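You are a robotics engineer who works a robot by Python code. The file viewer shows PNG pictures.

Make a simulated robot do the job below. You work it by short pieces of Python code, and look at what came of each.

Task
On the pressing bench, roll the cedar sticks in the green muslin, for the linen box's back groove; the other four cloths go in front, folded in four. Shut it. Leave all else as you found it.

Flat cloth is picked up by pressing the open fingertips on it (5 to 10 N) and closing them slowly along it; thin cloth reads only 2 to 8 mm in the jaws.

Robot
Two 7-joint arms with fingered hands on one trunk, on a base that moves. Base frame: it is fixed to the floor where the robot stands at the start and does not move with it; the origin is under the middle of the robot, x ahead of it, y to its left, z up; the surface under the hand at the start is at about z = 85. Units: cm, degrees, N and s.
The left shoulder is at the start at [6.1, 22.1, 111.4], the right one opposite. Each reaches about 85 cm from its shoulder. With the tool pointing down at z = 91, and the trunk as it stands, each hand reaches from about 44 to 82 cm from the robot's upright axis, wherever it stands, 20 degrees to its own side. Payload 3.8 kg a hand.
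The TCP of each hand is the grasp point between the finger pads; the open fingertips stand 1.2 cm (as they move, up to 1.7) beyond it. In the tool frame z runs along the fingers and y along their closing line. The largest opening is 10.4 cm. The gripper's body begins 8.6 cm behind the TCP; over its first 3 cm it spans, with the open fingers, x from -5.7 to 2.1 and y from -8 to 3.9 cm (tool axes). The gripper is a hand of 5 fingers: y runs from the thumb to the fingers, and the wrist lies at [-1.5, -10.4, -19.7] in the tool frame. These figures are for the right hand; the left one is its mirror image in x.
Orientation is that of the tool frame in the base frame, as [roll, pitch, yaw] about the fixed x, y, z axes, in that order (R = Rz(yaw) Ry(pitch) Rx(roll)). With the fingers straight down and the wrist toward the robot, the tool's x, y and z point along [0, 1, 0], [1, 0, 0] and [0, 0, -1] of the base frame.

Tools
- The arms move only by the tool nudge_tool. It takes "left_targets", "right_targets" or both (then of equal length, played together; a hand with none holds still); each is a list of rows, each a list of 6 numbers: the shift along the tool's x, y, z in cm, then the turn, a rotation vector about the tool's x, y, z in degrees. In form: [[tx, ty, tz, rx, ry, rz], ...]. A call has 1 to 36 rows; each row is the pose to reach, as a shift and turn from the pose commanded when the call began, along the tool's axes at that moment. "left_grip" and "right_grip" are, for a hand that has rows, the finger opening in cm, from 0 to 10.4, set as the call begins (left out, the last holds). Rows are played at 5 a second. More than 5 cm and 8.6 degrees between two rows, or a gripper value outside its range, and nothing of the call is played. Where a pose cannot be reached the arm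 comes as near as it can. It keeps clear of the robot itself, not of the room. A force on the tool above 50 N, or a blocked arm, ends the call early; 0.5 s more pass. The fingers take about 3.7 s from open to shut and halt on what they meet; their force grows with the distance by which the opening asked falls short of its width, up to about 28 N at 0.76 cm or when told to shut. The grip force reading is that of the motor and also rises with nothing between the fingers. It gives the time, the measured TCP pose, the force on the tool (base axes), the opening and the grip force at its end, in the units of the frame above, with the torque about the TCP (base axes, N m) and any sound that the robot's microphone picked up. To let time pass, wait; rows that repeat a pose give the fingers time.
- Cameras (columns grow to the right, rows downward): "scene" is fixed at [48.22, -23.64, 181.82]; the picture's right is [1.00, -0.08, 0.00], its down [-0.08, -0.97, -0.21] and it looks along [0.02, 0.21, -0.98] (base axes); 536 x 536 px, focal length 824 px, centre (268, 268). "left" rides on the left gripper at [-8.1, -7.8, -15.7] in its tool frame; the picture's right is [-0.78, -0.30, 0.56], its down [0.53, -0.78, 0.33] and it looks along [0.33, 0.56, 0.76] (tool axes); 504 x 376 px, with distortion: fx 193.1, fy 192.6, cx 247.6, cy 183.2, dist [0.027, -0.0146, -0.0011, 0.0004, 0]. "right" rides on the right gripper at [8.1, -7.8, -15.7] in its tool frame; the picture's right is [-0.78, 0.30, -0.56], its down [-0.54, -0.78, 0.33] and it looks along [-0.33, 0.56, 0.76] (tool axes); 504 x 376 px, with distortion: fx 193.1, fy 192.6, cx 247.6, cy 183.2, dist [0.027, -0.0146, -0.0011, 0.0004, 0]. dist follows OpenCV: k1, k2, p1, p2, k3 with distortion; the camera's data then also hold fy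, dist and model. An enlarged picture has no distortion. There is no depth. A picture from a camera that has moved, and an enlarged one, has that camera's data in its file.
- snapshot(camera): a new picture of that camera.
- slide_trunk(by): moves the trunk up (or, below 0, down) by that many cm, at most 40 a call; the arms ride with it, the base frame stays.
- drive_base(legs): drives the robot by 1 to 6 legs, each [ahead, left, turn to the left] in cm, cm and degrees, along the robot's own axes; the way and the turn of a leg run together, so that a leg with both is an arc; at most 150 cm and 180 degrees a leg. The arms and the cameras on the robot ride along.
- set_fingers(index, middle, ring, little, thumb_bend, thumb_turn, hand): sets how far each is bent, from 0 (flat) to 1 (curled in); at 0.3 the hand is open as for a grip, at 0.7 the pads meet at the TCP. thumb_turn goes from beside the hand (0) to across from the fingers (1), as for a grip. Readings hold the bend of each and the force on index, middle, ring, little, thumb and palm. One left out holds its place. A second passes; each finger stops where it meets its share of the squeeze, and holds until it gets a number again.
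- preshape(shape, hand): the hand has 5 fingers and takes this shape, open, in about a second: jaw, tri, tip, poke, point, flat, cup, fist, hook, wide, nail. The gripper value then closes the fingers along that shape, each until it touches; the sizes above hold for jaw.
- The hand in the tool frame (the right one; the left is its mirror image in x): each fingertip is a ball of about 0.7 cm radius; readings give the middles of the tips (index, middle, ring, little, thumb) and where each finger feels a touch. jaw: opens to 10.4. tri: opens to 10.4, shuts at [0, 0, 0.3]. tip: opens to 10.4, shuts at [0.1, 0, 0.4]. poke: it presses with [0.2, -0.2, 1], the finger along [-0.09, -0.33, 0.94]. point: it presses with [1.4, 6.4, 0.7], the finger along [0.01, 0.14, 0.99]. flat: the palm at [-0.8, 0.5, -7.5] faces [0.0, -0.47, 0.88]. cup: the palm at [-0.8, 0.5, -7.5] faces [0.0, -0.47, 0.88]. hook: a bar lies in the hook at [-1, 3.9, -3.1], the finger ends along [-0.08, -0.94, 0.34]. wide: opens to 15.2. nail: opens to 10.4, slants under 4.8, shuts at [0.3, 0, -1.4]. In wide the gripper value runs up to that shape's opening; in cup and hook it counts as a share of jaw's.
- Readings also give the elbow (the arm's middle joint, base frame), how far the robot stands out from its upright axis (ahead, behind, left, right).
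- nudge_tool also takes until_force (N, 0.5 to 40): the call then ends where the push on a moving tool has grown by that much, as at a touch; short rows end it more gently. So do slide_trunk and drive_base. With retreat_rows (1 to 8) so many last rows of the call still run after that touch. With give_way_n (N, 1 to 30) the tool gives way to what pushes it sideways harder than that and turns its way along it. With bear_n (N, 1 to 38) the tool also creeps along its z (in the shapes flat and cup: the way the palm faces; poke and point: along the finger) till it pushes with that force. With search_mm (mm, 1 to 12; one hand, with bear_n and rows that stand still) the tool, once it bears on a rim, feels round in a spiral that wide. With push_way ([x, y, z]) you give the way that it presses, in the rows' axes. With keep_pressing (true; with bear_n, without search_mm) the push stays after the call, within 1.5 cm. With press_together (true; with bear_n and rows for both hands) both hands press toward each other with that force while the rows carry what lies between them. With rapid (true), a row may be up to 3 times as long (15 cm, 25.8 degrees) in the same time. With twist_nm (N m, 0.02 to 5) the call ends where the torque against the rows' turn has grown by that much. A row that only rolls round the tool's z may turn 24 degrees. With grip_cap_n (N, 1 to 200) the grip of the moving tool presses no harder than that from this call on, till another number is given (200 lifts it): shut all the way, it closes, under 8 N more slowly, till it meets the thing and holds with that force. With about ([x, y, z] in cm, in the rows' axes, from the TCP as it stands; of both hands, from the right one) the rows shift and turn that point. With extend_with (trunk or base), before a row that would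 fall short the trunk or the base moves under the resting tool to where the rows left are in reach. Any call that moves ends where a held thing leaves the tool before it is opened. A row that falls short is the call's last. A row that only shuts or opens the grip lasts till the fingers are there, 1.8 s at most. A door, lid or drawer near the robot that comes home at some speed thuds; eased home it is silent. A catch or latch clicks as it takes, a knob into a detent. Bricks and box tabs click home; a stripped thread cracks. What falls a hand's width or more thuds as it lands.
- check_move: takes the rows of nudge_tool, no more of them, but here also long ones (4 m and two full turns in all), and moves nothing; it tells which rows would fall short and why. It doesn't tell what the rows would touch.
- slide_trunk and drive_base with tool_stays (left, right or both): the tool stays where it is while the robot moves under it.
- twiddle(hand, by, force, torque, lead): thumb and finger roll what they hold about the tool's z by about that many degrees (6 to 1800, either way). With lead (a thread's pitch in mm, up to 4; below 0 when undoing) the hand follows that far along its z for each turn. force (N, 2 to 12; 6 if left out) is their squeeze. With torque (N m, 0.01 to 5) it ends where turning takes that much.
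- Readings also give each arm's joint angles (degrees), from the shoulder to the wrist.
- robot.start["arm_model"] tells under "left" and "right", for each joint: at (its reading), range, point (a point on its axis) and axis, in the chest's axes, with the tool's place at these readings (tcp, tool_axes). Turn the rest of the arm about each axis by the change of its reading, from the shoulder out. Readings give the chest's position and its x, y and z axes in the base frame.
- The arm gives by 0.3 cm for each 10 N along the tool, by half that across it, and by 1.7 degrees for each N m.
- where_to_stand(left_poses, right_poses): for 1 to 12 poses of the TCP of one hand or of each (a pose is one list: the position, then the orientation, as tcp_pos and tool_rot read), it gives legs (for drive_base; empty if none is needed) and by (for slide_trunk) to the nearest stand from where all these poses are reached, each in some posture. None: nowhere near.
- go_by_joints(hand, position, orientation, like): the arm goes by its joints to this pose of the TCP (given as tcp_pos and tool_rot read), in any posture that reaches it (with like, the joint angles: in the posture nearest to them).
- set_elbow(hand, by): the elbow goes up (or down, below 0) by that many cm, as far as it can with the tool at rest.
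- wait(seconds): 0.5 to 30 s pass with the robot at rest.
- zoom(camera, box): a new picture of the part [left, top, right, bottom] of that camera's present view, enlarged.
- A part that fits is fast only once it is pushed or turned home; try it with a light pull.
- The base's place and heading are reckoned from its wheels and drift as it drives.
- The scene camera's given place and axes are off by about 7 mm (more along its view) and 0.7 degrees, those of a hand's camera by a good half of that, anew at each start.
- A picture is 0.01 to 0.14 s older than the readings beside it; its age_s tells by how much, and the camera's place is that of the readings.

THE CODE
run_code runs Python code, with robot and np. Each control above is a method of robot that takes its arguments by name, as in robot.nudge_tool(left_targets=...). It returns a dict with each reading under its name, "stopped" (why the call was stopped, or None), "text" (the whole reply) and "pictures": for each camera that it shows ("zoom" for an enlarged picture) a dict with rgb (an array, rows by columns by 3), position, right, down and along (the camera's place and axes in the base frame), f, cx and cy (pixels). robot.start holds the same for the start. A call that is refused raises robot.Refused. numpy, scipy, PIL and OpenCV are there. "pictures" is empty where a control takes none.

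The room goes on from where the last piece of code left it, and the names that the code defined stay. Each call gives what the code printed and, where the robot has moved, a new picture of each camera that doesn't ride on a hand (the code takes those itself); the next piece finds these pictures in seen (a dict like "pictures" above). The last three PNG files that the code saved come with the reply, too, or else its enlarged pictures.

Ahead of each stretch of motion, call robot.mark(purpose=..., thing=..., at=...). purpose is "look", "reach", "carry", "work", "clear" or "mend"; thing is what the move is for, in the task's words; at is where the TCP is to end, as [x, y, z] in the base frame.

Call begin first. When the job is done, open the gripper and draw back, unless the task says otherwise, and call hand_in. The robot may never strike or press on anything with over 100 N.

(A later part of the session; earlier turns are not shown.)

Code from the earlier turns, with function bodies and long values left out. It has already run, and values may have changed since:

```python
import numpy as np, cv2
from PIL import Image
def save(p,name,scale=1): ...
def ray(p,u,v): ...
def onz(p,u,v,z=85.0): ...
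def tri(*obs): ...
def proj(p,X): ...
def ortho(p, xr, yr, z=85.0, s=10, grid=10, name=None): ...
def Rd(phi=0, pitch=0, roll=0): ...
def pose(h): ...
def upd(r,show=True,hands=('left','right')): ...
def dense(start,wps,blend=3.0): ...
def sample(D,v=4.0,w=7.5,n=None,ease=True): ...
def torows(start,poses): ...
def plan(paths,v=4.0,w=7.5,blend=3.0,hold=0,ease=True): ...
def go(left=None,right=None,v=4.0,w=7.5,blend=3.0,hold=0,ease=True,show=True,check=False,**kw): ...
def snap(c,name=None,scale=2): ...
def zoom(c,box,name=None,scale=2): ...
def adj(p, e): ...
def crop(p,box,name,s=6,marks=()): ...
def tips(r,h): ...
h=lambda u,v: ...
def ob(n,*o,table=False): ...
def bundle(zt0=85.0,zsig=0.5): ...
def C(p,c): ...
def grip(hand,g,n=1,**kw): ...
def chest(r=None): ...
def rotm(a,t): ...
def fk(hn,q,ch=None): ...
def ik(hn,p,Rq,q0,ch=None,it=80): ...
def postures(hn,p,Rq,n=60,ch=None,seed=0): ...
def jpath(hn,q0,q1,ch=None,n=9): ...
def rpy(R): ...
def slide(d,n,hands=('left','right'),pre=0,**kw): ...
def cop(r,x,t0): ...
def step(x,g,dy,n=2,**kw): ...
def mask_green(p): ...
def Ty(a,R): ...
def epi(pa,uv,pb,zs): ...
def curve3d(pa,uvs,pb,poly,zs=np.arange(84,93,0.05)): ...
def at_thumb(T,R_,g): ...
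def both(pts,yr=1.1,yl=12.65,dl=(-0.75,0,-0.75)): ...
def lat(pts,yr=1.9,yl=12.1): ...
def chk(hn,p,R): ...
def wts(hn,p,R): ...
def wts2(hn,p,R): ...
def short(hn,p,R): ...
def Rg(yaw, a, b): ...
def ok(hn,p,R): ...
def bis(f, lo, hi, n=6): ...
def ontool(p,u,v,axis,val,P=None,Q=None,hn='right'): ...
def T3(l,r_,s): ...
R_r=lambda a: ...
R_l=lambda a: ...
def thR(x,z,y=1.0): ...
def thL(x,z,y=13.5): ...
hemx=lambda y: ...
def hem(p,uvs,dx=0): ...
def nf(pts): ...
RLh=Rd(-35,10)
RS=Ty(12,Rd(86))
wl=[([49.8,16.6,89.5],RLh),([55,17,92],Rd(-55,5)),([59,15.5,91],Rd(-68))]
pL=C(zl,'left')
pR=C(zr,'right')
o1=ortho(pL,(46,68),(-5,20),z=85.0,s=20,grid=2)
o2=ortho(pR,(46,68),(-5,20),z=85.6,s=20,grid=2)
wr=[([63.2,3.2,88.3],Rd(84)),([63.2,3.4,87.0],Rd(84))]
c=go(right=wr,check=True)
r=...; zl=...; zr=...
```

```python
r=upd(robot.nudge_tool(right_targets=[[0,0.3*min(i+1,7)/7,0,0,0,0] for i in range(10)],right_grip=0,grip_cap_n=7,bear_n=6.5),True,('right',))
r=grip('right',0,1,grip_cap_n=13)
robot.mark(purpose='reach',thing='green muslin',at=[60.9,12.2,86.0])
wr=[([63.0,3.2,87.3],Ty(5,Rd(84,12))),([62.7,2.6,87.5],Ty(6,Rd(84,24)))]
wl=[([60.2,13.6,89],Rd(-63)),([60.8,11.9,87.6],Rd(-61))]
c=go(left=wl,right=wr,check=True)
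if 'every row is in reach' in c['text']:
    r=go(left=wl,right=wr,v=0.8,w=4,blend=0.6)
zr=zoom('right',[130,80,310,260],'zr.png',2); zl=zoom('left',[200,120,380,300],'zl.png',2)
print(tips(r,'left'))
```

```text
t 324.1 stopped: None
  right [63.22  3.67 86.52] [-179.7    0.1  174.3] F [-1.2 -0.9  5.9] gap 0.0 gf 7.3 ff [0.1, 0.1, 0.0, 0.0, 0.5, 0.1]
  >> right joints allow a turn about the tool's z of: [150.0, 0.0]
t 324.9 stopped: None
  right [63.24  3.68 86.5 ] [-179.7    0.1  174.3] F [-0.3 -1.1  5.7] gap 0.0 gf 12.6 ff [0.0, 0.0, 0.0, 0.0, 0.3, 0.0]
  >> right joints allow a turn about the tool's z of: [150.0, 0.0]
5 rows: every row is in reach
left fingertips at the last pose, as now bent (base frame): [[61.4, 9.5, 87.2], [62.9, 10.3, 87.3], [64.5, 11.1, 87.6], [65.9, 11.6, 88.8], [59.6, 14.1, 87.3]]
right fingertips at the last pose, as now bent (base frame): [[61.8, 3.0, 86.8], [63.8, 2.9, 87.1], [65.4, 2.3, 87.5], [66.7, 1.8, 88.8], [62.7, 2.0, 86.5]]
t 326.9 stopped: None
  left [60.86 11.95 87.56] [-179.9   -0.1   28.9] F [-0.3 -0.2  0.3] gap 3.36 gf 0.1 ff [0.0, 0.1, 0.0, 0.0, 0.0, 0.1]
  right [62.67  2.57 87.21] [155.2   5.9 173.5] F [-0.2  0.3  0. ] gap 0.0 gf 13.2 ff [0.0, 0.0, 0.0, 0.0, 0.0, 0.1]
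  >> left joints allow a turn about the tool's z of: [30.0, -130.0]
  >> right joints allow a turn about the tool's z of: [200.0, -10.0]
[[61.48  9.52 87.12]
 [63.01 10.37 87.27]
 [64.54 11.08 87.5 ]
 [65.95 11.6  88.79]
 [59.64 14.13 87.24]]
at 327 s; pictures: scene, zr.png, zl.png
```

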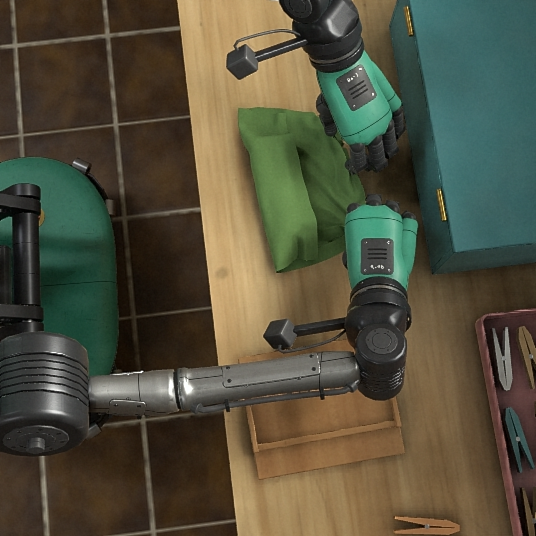

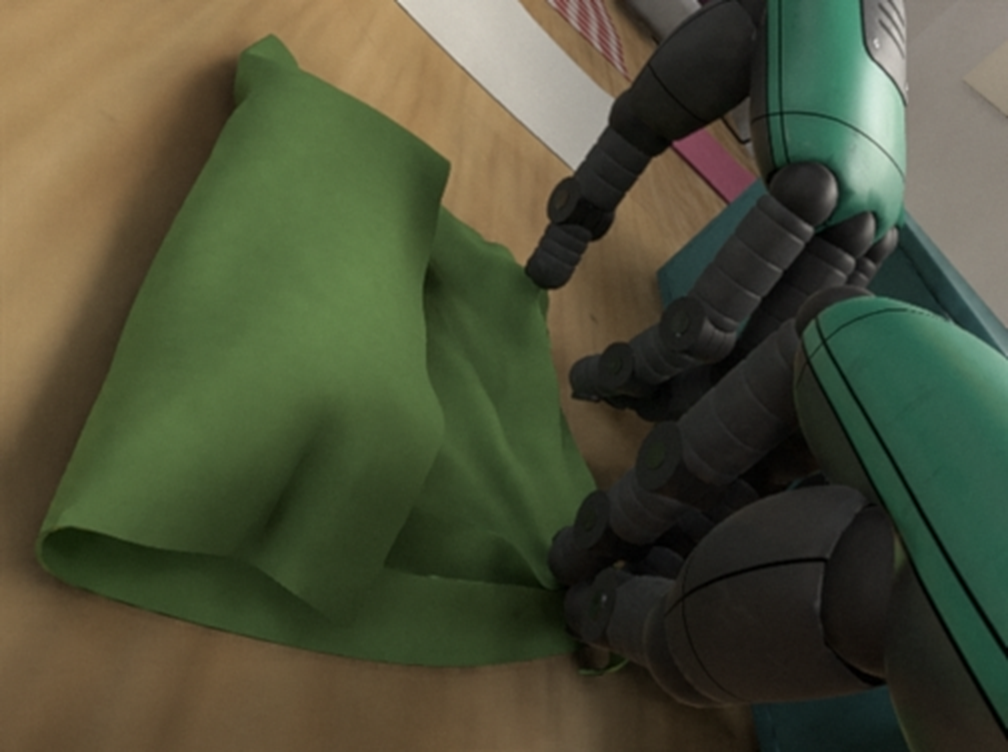

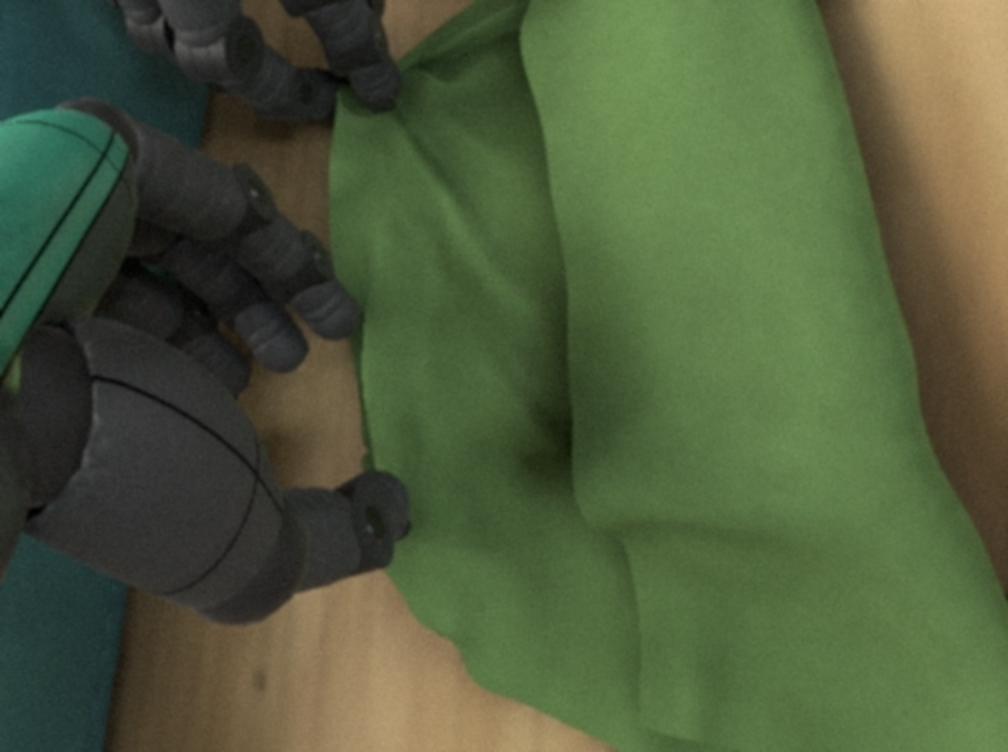

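```python
pL=C(zl,'left')
for uv,z in (((330,200),85.0),((338,290),84.9),((352,340),84.8),((365,455),84.8),((390,572),85.2),((420,625),85.2),((365,370),85.8),((375,465),85.8)): print(uv,onz(pL,uv[0]/2,uv[1]/2,z).round(1))
r=go(left=[([60.7,11.8,86.5],Rd(-61))],v=0.6)
r=slide([0,0,0],4,hands=('left',),bear_n=6.5)
zl=zoom('left',[200,120,380,300],'zl.png',2); zr=zoom('right',[190,110,290,230],'zr.png',2)
print(tips(r,'left'))
```

```text
(330, 200) [63.8  5.1 85. ]
(338, 290) [63.2  8.  84.9]
(352, 340) [62.5  9.5 84.8]
(365, 455) [61.7 12.7 84.8]
(390, 572) [60.4 15.5 85.2]
(420, 625) [59.4 16.5 85.2]
(365, 370) [61.3 10.6 85.8]
(375, 465) [60.7 13.  85.8]
t 327.9 stopped: None
  left [60.72 11.69 86.53] [-180.    -0.2   28.8] F [ 0.2 -0.2  0.4] gap 3.36 gf 0.0 ff [0.0, 0.0, 0.0, 0.0, 0.0, 0.0]
  >> left joints allow a turn about the tool's z of: [30.0, -130.0]
t 328.9 stopped: None
  left [60.71 11.7  86.1 ] [179.9  -0.2  28.8] F [-0.5 -0.6  6.3] gap 3.36 gf 0.0 ff [0.1, 0.0, 0.0, 0.0, 0.1, 0.0]
  >> left joints allow a turn about the tool's z of: [30.0, -130.0]
   torque left [0.13, 0.06, 0.0] None
[[61.33  9.27 85.67]
 [62.86 10.12 85.82]
 [64.39 10.82 86.05]
 [65.8  11.34 87.35]
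 [59.5  13.89 85.78]]
at 329 s; pictures: scene, zl.png, zr.png
```

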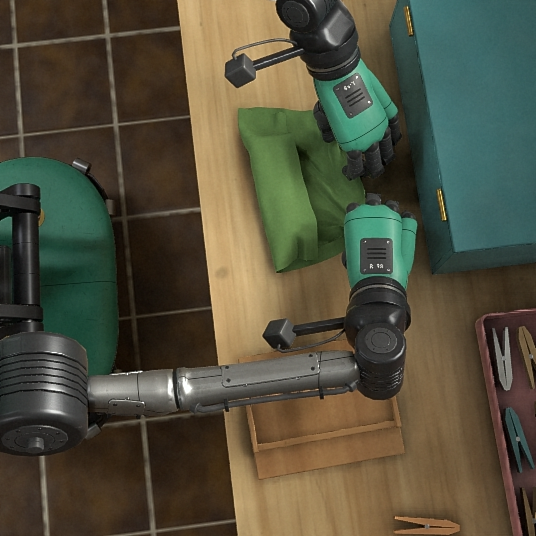

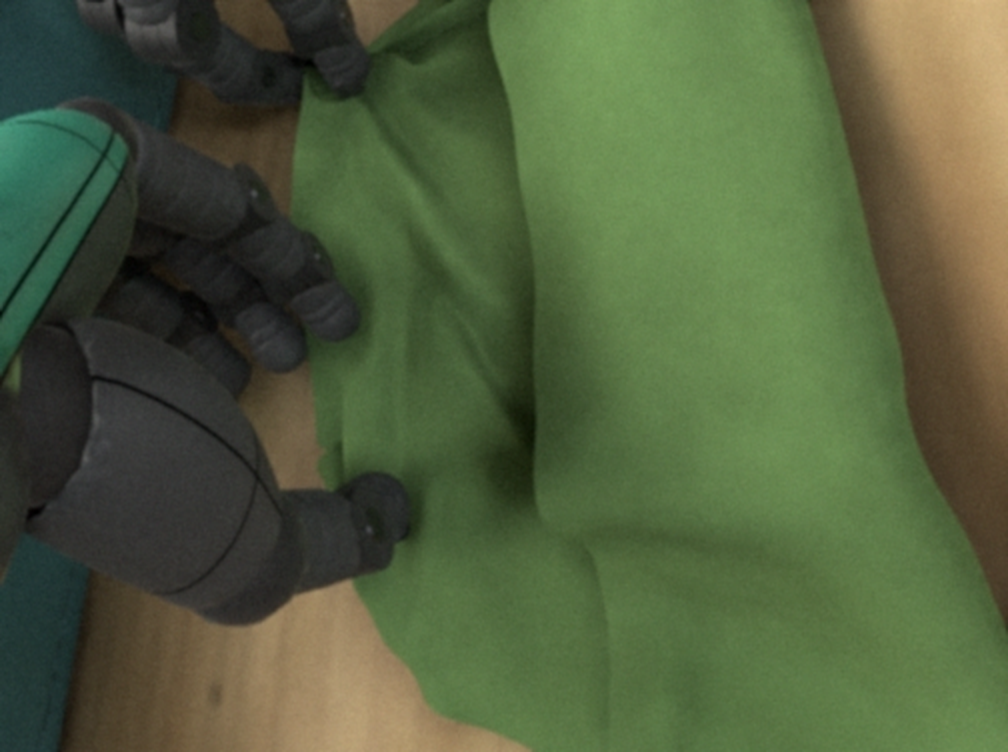

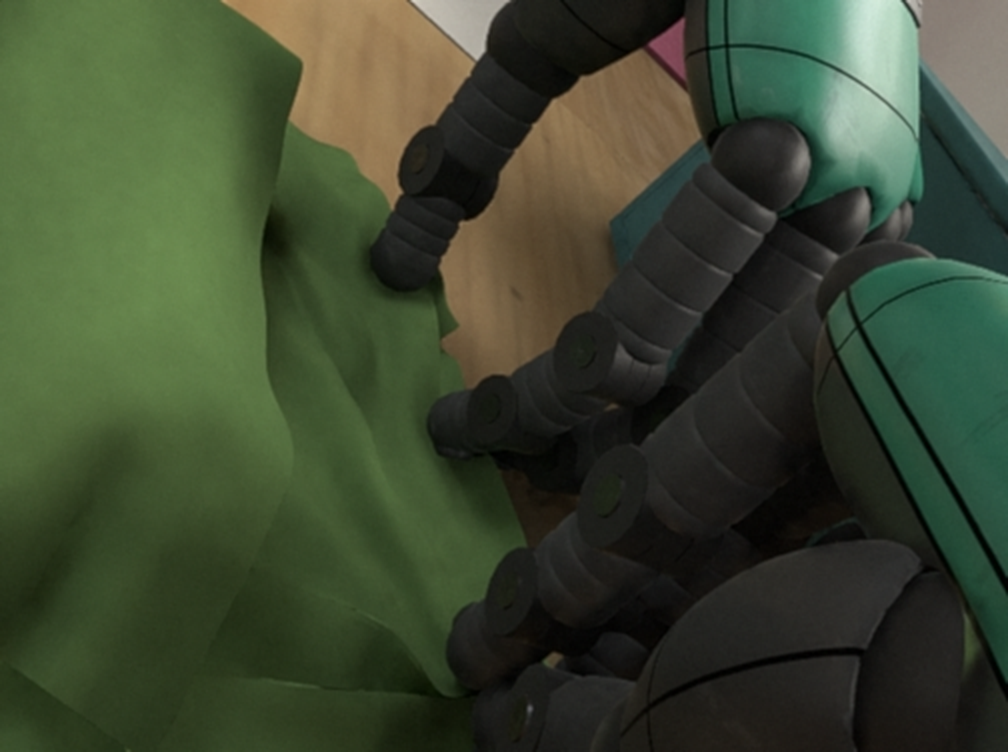

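```python
r=upd(robot.nudge_tool(left_targets=[[0,1.0*min(i+1,7)/7,0,0,0,0] for i in range(10)],left_grip=0,grip_cap_n=7,bear_n=6.5),True,('left',))
r=grip('left',0,1,grip_cap_n=13)
robot.mark(purpose='work',thing='green muslin',at=[51,2.5,88.6])
wr=[([62.3,2.4,88.6],Ty(10,Rd(82,18))),([60.8,2.2,89.9],Ty(16,Rd(80,14)))]
wl=[([60.9,11.2,87.7],Ty(5,Rd(-66,6))),([59.3,11.6,89.2],Ty(16,Rd(-74,12)))]
c=go(left=wl,right=wr,check=True)
if 'every row is in reach' in c['text']:
    r=go(left=wl,right=wr,v=0.7,w=4,blend=0.6)
zr=zoom('right',[110,80,310,280],'zr.png',2); zl=zoom('left',[200,100,400,300],'zl.png',2); zm=zoom('scene',[220,95,400,295],'zm.png',2)
```

```text
t 331.1 stopped: None
  left [61.14 10.87 86.15] [-180.    -0.2   28.8] F [-0.5  0.5  6.6] gap 0.0 gf 6.7 ff [0.1, 0.0, 0.1, 0.1, 0.0, 0.0]
  >> left joints allow a turn about the tool's z of: [30.0, -120.0]
t 331.6 stopped: None
  left [61.11 10.84 86.12] [-180.    -0.1   28.8] F [-1.4 -0.5  5.9] gap 0.0 gf 13.1 ff [0.1, 0.0, 0.1, 0.0, 0.4, 0.0]
  >> left joints allow a turn about the tool's z of: [30.0, -120.0]
5 rows: every row is in reach
left fingertips at the last pose, as now bent (base frame): [[59.2, 11.1, 88.6], [60.5, 11.7, 89.0], [61.9, 12.5, 89.6], [63.0, 12.9, 91.2], [59.6, 12.4, 88.4]]
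right fingertips at the last pose, as now bent (base frame): [[60.1, 2.6, 89.3], [62.0, 2.4, 89.9], [63.5, 1.7, 90.6], [64.6, 1.3, 92.2], [61.0, 1.6, 89.3]]
t 333.8 stopped: None
  left [59.32 11.55 88.91] [163.6 -15.1  16.6] F [ 0.5 -3.6  0.3] gap 0.0 gf 13.1 ff [0.0, 0.1, 0.0, 0.0, 0.0, 0.0]
  right [60.8   2.3  89.84] [163.3  15.8 169.9] F [-0.3  3.3 -0.1] gap 0.0 gf 12.7 ff [0.0, 0.1, 0.0, 0.1, 0.1, 0.1]
  >> left joints allow a turn about the tool's z of: [90.0, -100.0]
  >> right joints allow a turn about the tool's z of: [110.0, -110.0]
at 334 s; pictures: scene, zr.png, zl.png, zm.png
```

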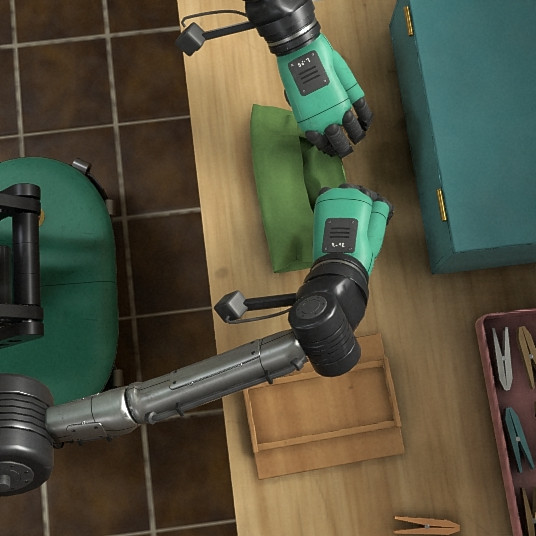

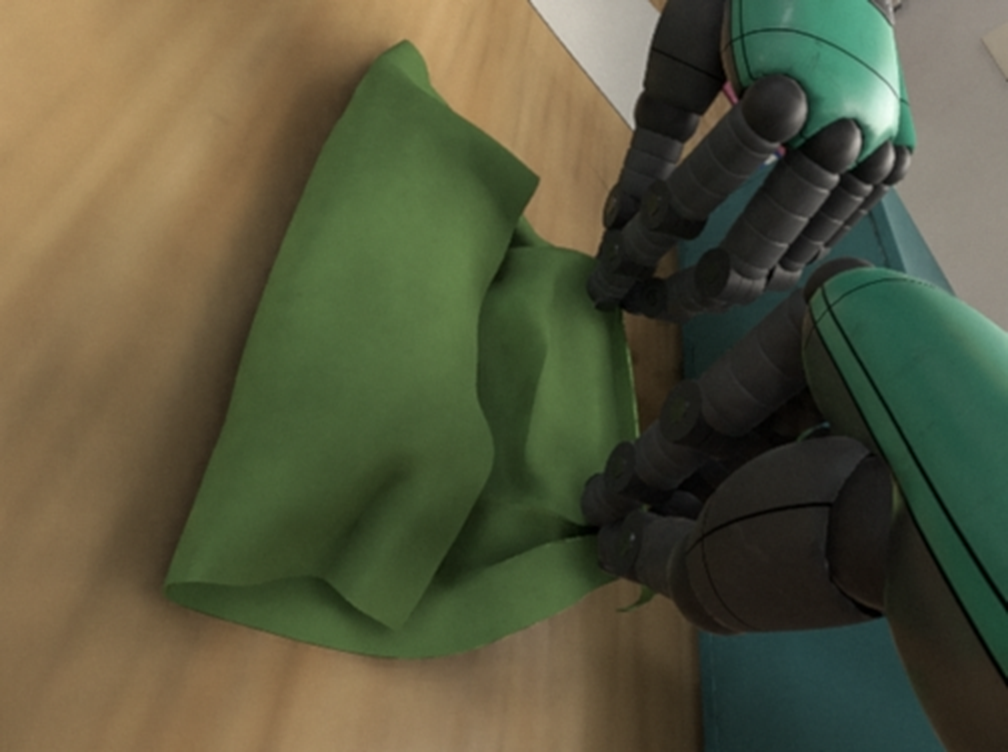

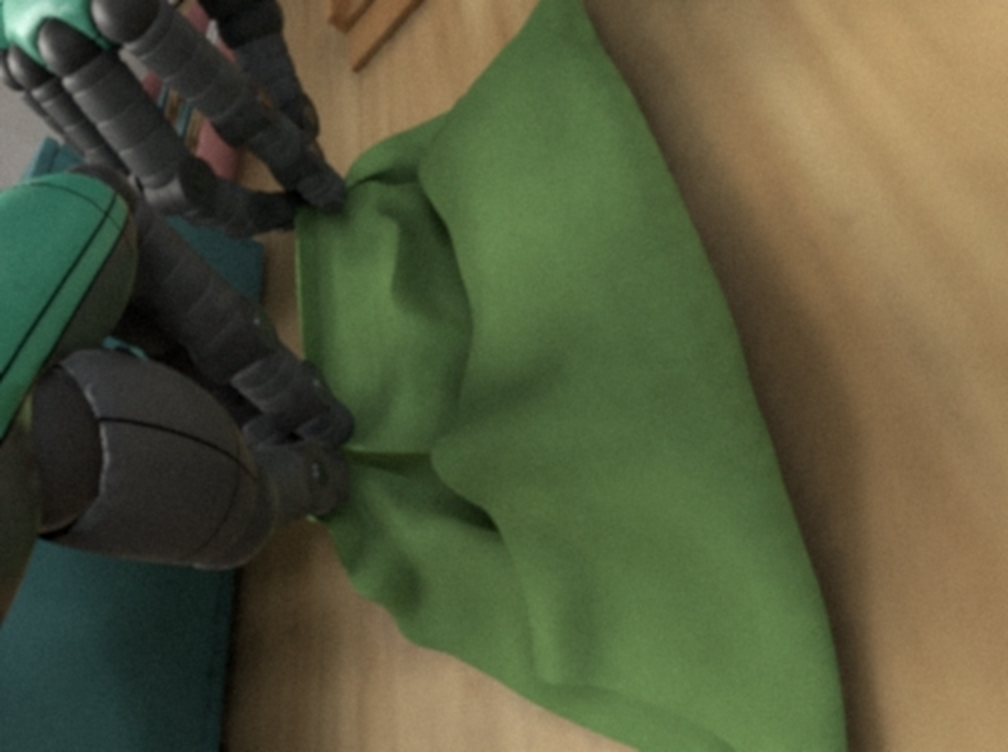

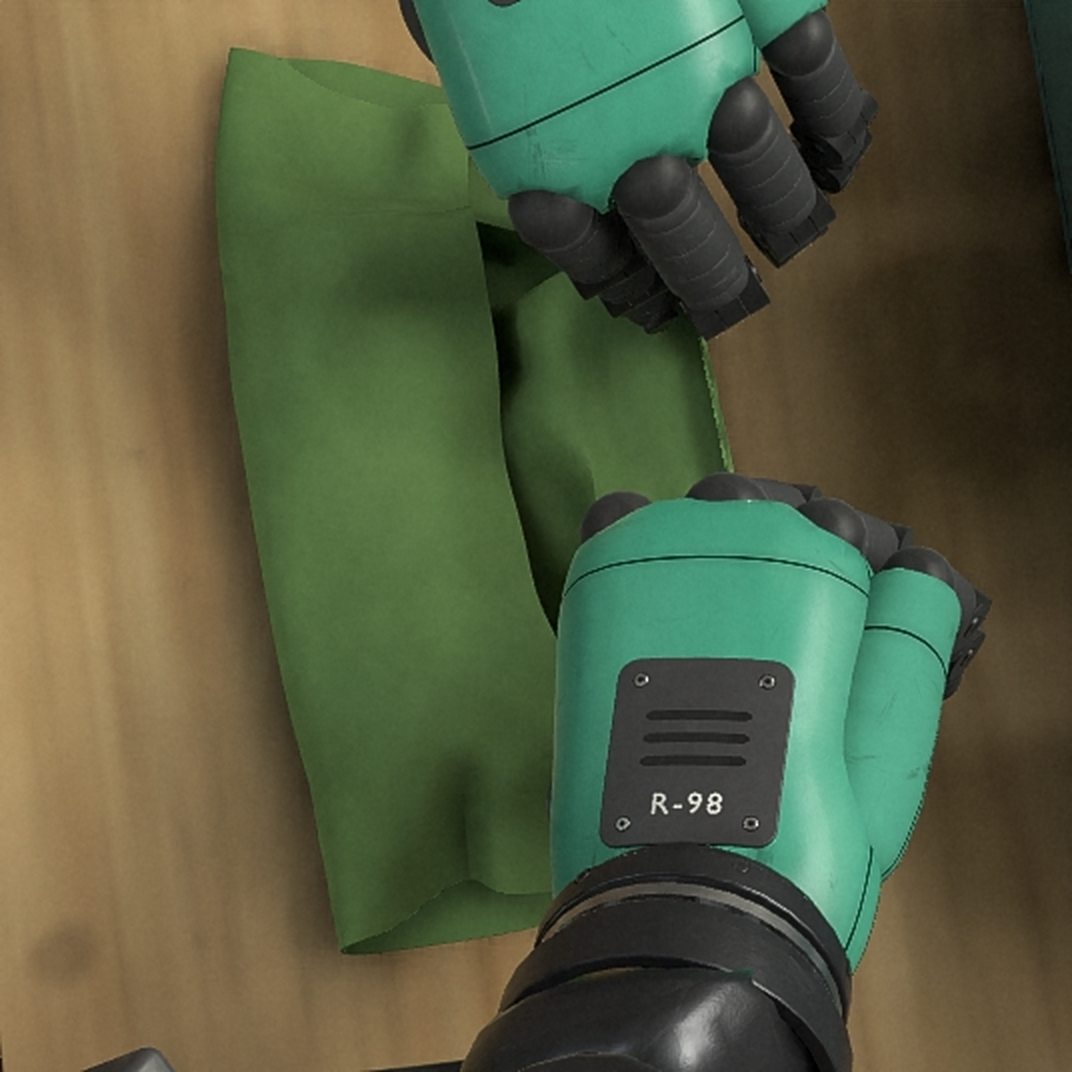

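```python
pR=C(zr,'right'); pm=C(zm,'scene'); pL=C(zl,'left')
curve3d(pm,[(470,205),(485,280),(498,370),(505,450),(525,550),(555,630)],pR,[(538,178),(518,230),(490,285),(478,340),(480,400),(493,455),(470,520),(430,575),(395,630)])
print('left cam')
curve3d(pm,[(470,205),(485,280),(498,370),(505,450),(525,550),(555,630)],pL,[(445,112),(420,165),(445,225),(470,300),(465,370),(440,445),(435,465),(495,525),(525,600),(540,680)])
print('near fold')
curve3d(pm,[(220,150),(225,300),(245,470),(280,650),(310,790)],pR,[(400,42),(350,100),(290,220),(250,340),(215,460),(168,590)])
```

```text
(470, 205) [55.97 13.51 89.05] 9.4
(485, 280) [56.16 11.79 88.85] 0.2
(498, 370) [56.34  9.99 87.95] 0.5
(505, 450) [56.36  8.21 87.65] 0.5
(525, 550) [56.59  5.84 87.7 ] 0.3
(555, 630) [57.05  3.86 88.  ] 0.5
left cam
(470, 205) [56.32 15.17 84.9 ] 0.4
(485, 280) [56.28 12.31 87.5 ] 0.8
(498, 370) [56.47 10.49 86.55] 0.7
(505, 450) [56.51  8.79 85.95] 0.9
(525, 550) [56.81  6.61 85.25] 0.7
(555, 630) [57.34  4.74 85.  ] 0.4
near fold
(220, 150) [50.56 15.87 87.5 ] 15.5
(225, 300) [50.34 11.35 89.9 ] 0.4
(245, 470) [50.53  8.08 87.95] 0.5
(280, 650) [51.    4.02 87.45] 0.7
(310, 790) [51.4   0.74 87.65] 0.1
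at 334 s; pictures: none, as the robot has not moved
```

```python
def of(pts,yr=2.6,yl=11.1,p=21):
    wr=[([xr+0.1,yr,zr_],Ty(a,Rd(80,p))) for xr,zr_,xl,zl_,a in pts]
    wl=[([xl-0.55,yl,zl_-0.6],Ty(a,Rd(-78,p))) for xr,zr_,xl,zl_,a in pts]
    return wl,wr
wl,wr=of([(59.2,90.3,58.6,90.4,28),(56.8,90.3,56.4,90.5,42),(54.6,90.0,54.2,90.2,50)])
c=go(left=wl,right=wr,check=True)
if 'every row is in reach' in c['text']:
    r=go(left=wl,right=wr,v=0.6,w=4,blend=0.6)
zr=zoom('right',[110,80,330,300],'zr.png',2); zl=zoom('left',[180,80,400,300],'zl.png',2); zm=zoom('scene',[200,95,380,295],'zm.png',2)
```

```text
7 rows: every row is in reach
left fingertips at the last pose, as now bent (base frame): [[53.7, 10.6, 89.3], [54.6, 11.1, 90.3], [55.5, 11.8, 91.6], [55.4, 12.3, 93.6], [54.2, 11.9, 89.4]]
right fingertips at the last pose, as now bent (base frame): [[54.4, 3.0, 89.2], [55.7, 2.8, 90.7], [56.5, 2.0, 92.2], [56.5, 1.5, 94.0], [55.1, 2.0, 89.7]]
t 336.8 stopped: None
  left [53.71 11.18 89.61] [145.2 -48.6  18.5] F [0.3 0.  0. ] gap 0.0 gf 12.7 ff [0.1, 0.0, 0.0, 0.0, 0.0, 0.0]
  right [54.69  2.49 89.98] [147.3  48.7 164.3] F [-0.2  0.1  0. ] gap 0.0 gf 13.0 ff [0.0, 0.1, 0.0, 0.0, 0.0, 0.1]
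  >> left joints allow a turn about the tool's z of: [240.0, -60.0]
  >> right joints allow a turn about the tool's z of: [70.0, -240.0]
at 337 s; pictures: scene, zr.png, zl.png, zm.png
```

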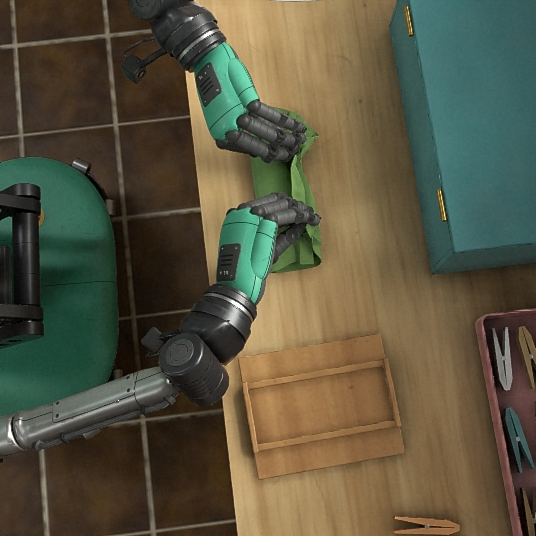

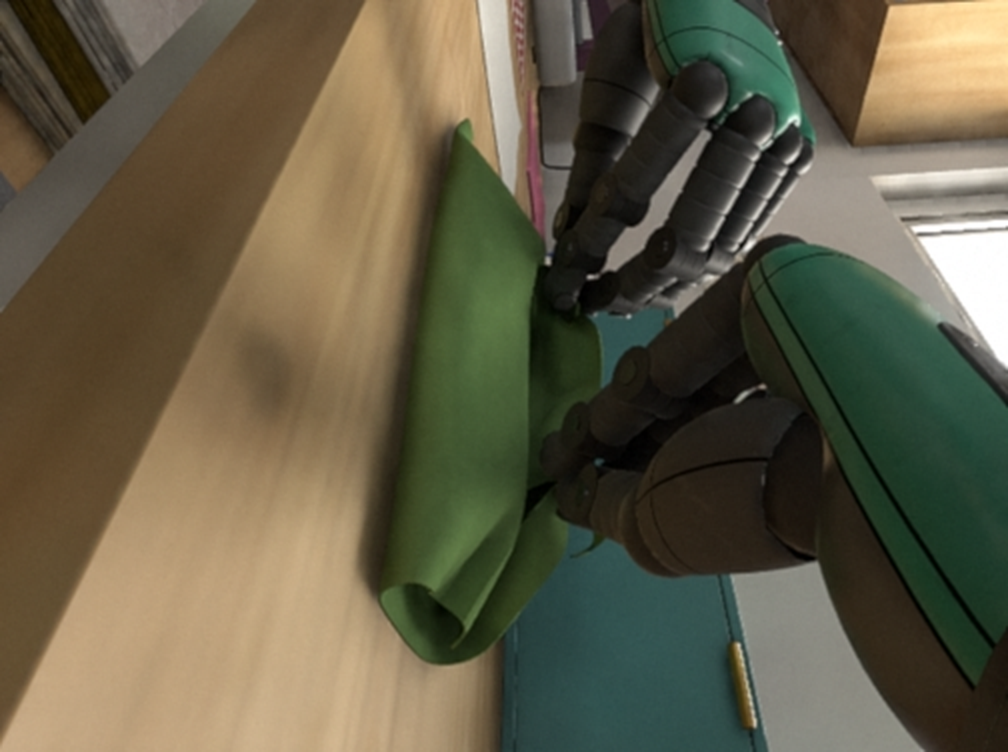

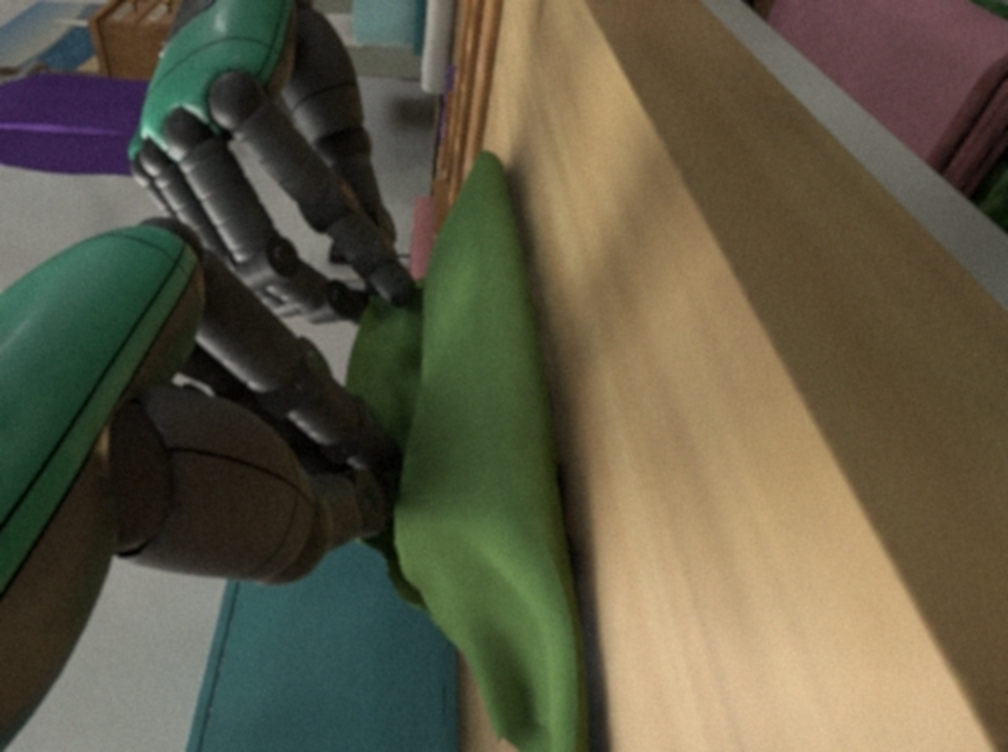

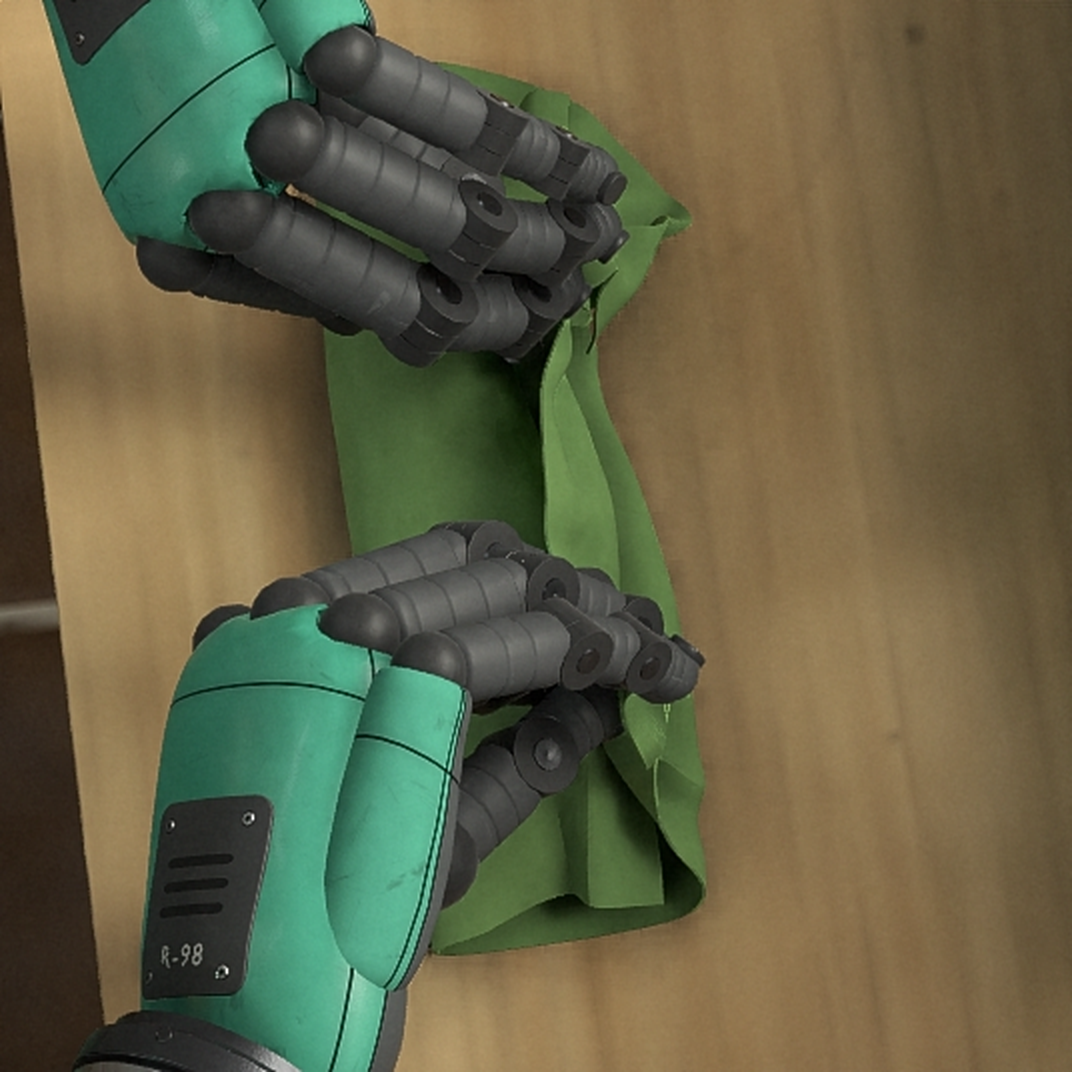

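```python
import time
pL=snap('left','l.png'); pR=snap('right','r.png'); ps=snap('scene','s.png')
print(pose('left'),pose('right'))
```

```text
(array([53.71, 11.18, 89.61]), Rotation.from_matrix(array([[ 0.63, -0.15,  0.77],
                            [ 0.21, -0.91, -0.35],
                            [ 0.75,  0.38, -0.54]]))) (array([54.69,  2.49, 89.98]), Rotation.from_matrix(array([[-0.64, -0.16,  0.75],
                            [ 0.18,  0.92,  0.35],
                            [-0.75,  0.36, -0.56]])))
at 337 s; pictures: l.png, r.png, s.png
```

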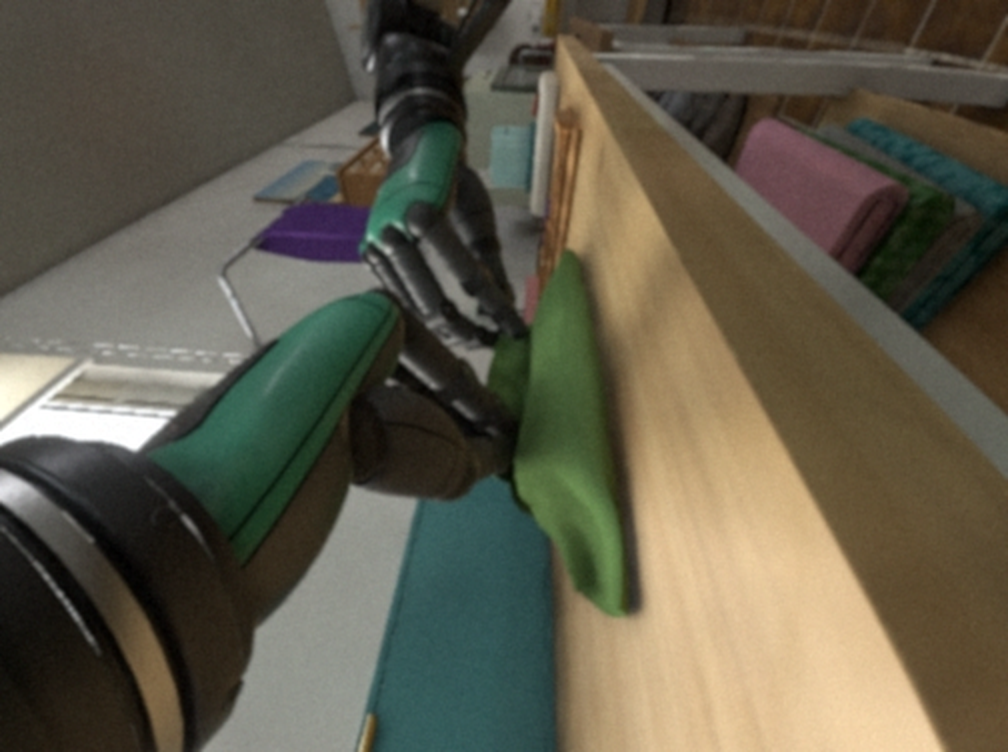

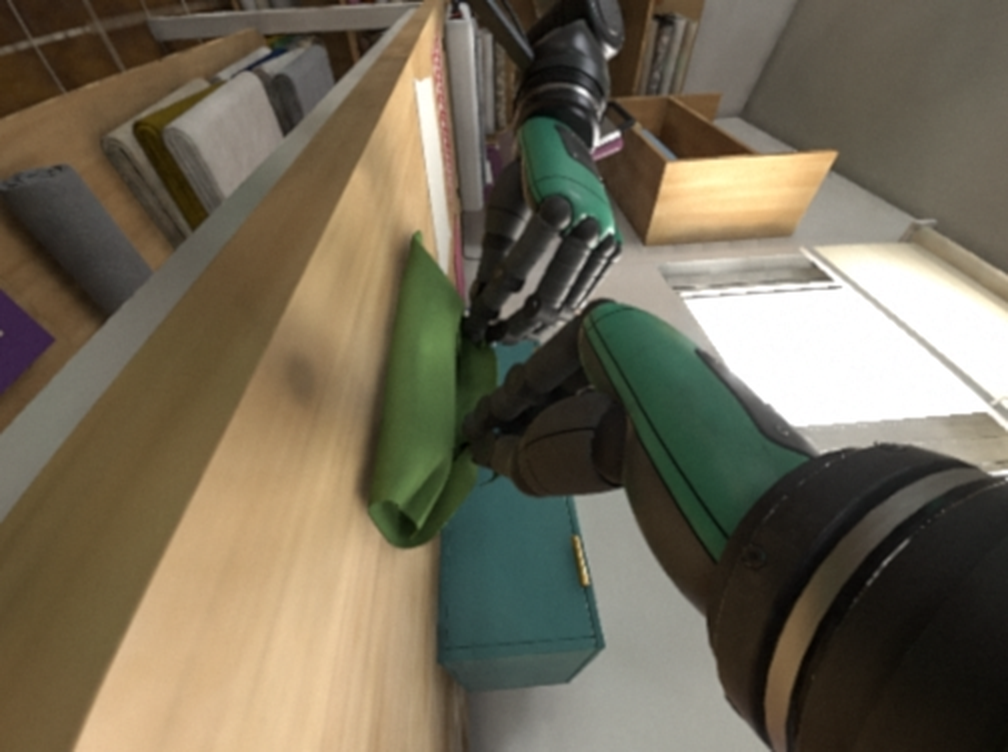

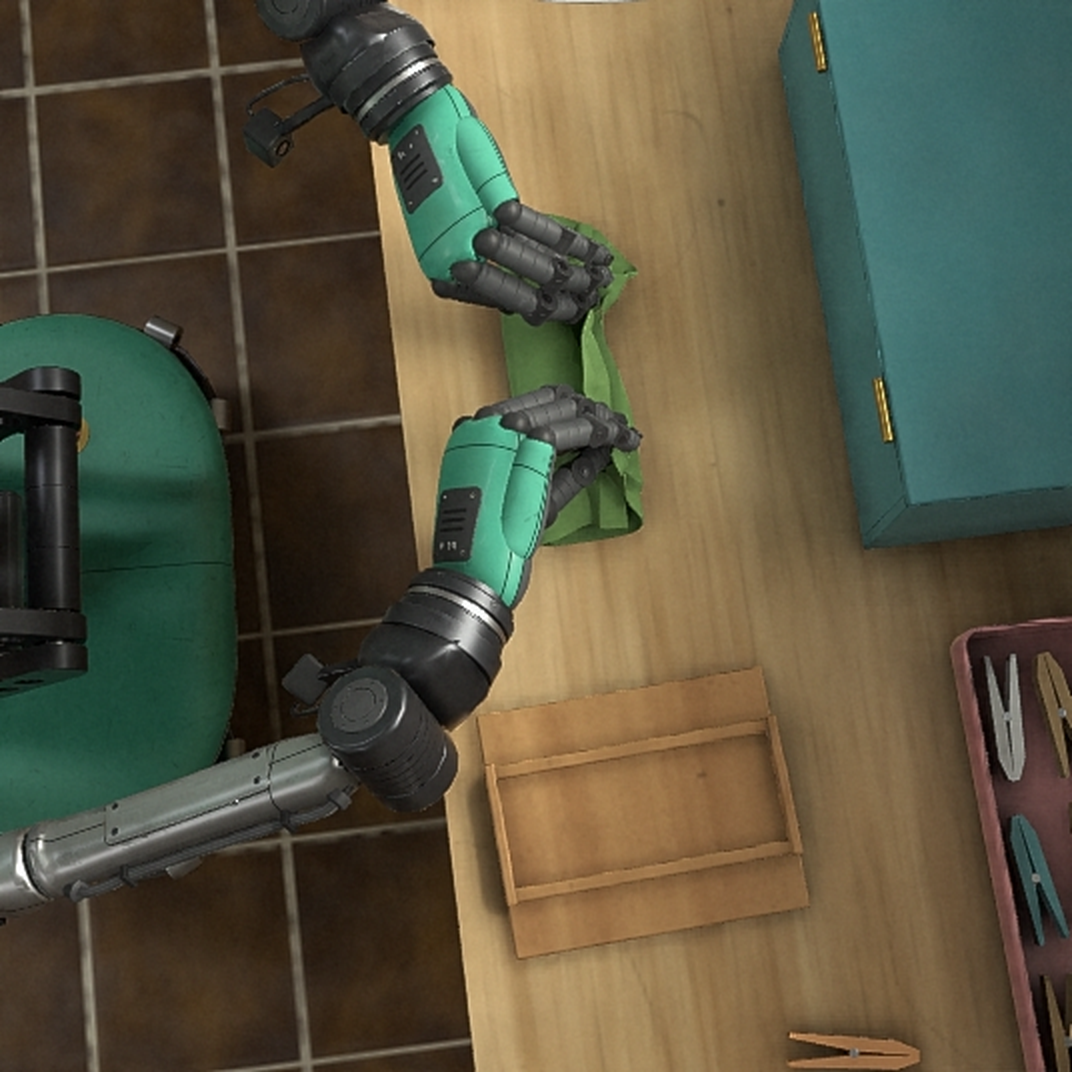

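```python
robot.mark(purpose='work',thing='green muslin: outer turn over the cedar sticks',at=[52.0,2.6,89.4])
wl,wr=of([(53.2,89.9,53.3,90.1,50),(52.0,89.5,52.4,89.8,48)])
go(left=wl,right=wr,check=True)
r=go(left=wl,right=wr,v=0.6)
pL=snap('left','l.png'); pR=snap('right','r.png'); pm=zoom('scene',[220,80,380,300],'s.png')
```

```text
1 rows: every row is in reach
left fingertips at the last pose, as now bent (base frame): [[51.8, 10.5, 88.9], [52.8, 11.0, 89.9], [53.7, 11.7, 91.2], [53.7, 12.2, 93.1], [52.3, 11.8, 89.0]]
right fingertips at the last pose, as now bent (base frame): [[51.8, 3.1, 88.7], [53.2, 3.0, 90.2], [54.0, 2.1, 91.6], [54.0, 1.6, 93.5], [52.5, 2.1, 89.2]]
t 338.3 stopped: None
  left [51.84 11.07 89.16] [145.7 -46.7  17.7] F [ 0.2 -0.3  0.5] gap 0.0 gf 12.8 ff [0.1, 0.0, 0.0, 0.0, 0.1, 0.0]
  right [52.16  2.63 89.58] [147.7  47.3 165.1] F [-0.1  0.1  0.1] gap 0.0 gf 13.0 ff [0.1, 0.0, 0.0, 0.0, 0.0, 0.0]
  >> left joints allow a turn about the tool's z of: [250.0, -60.0]
  >> right joints allow a turn about the tool's z of: [70.0, -230.0]
at 338 s; pictures: scene, l.png, r.png, s.png
```

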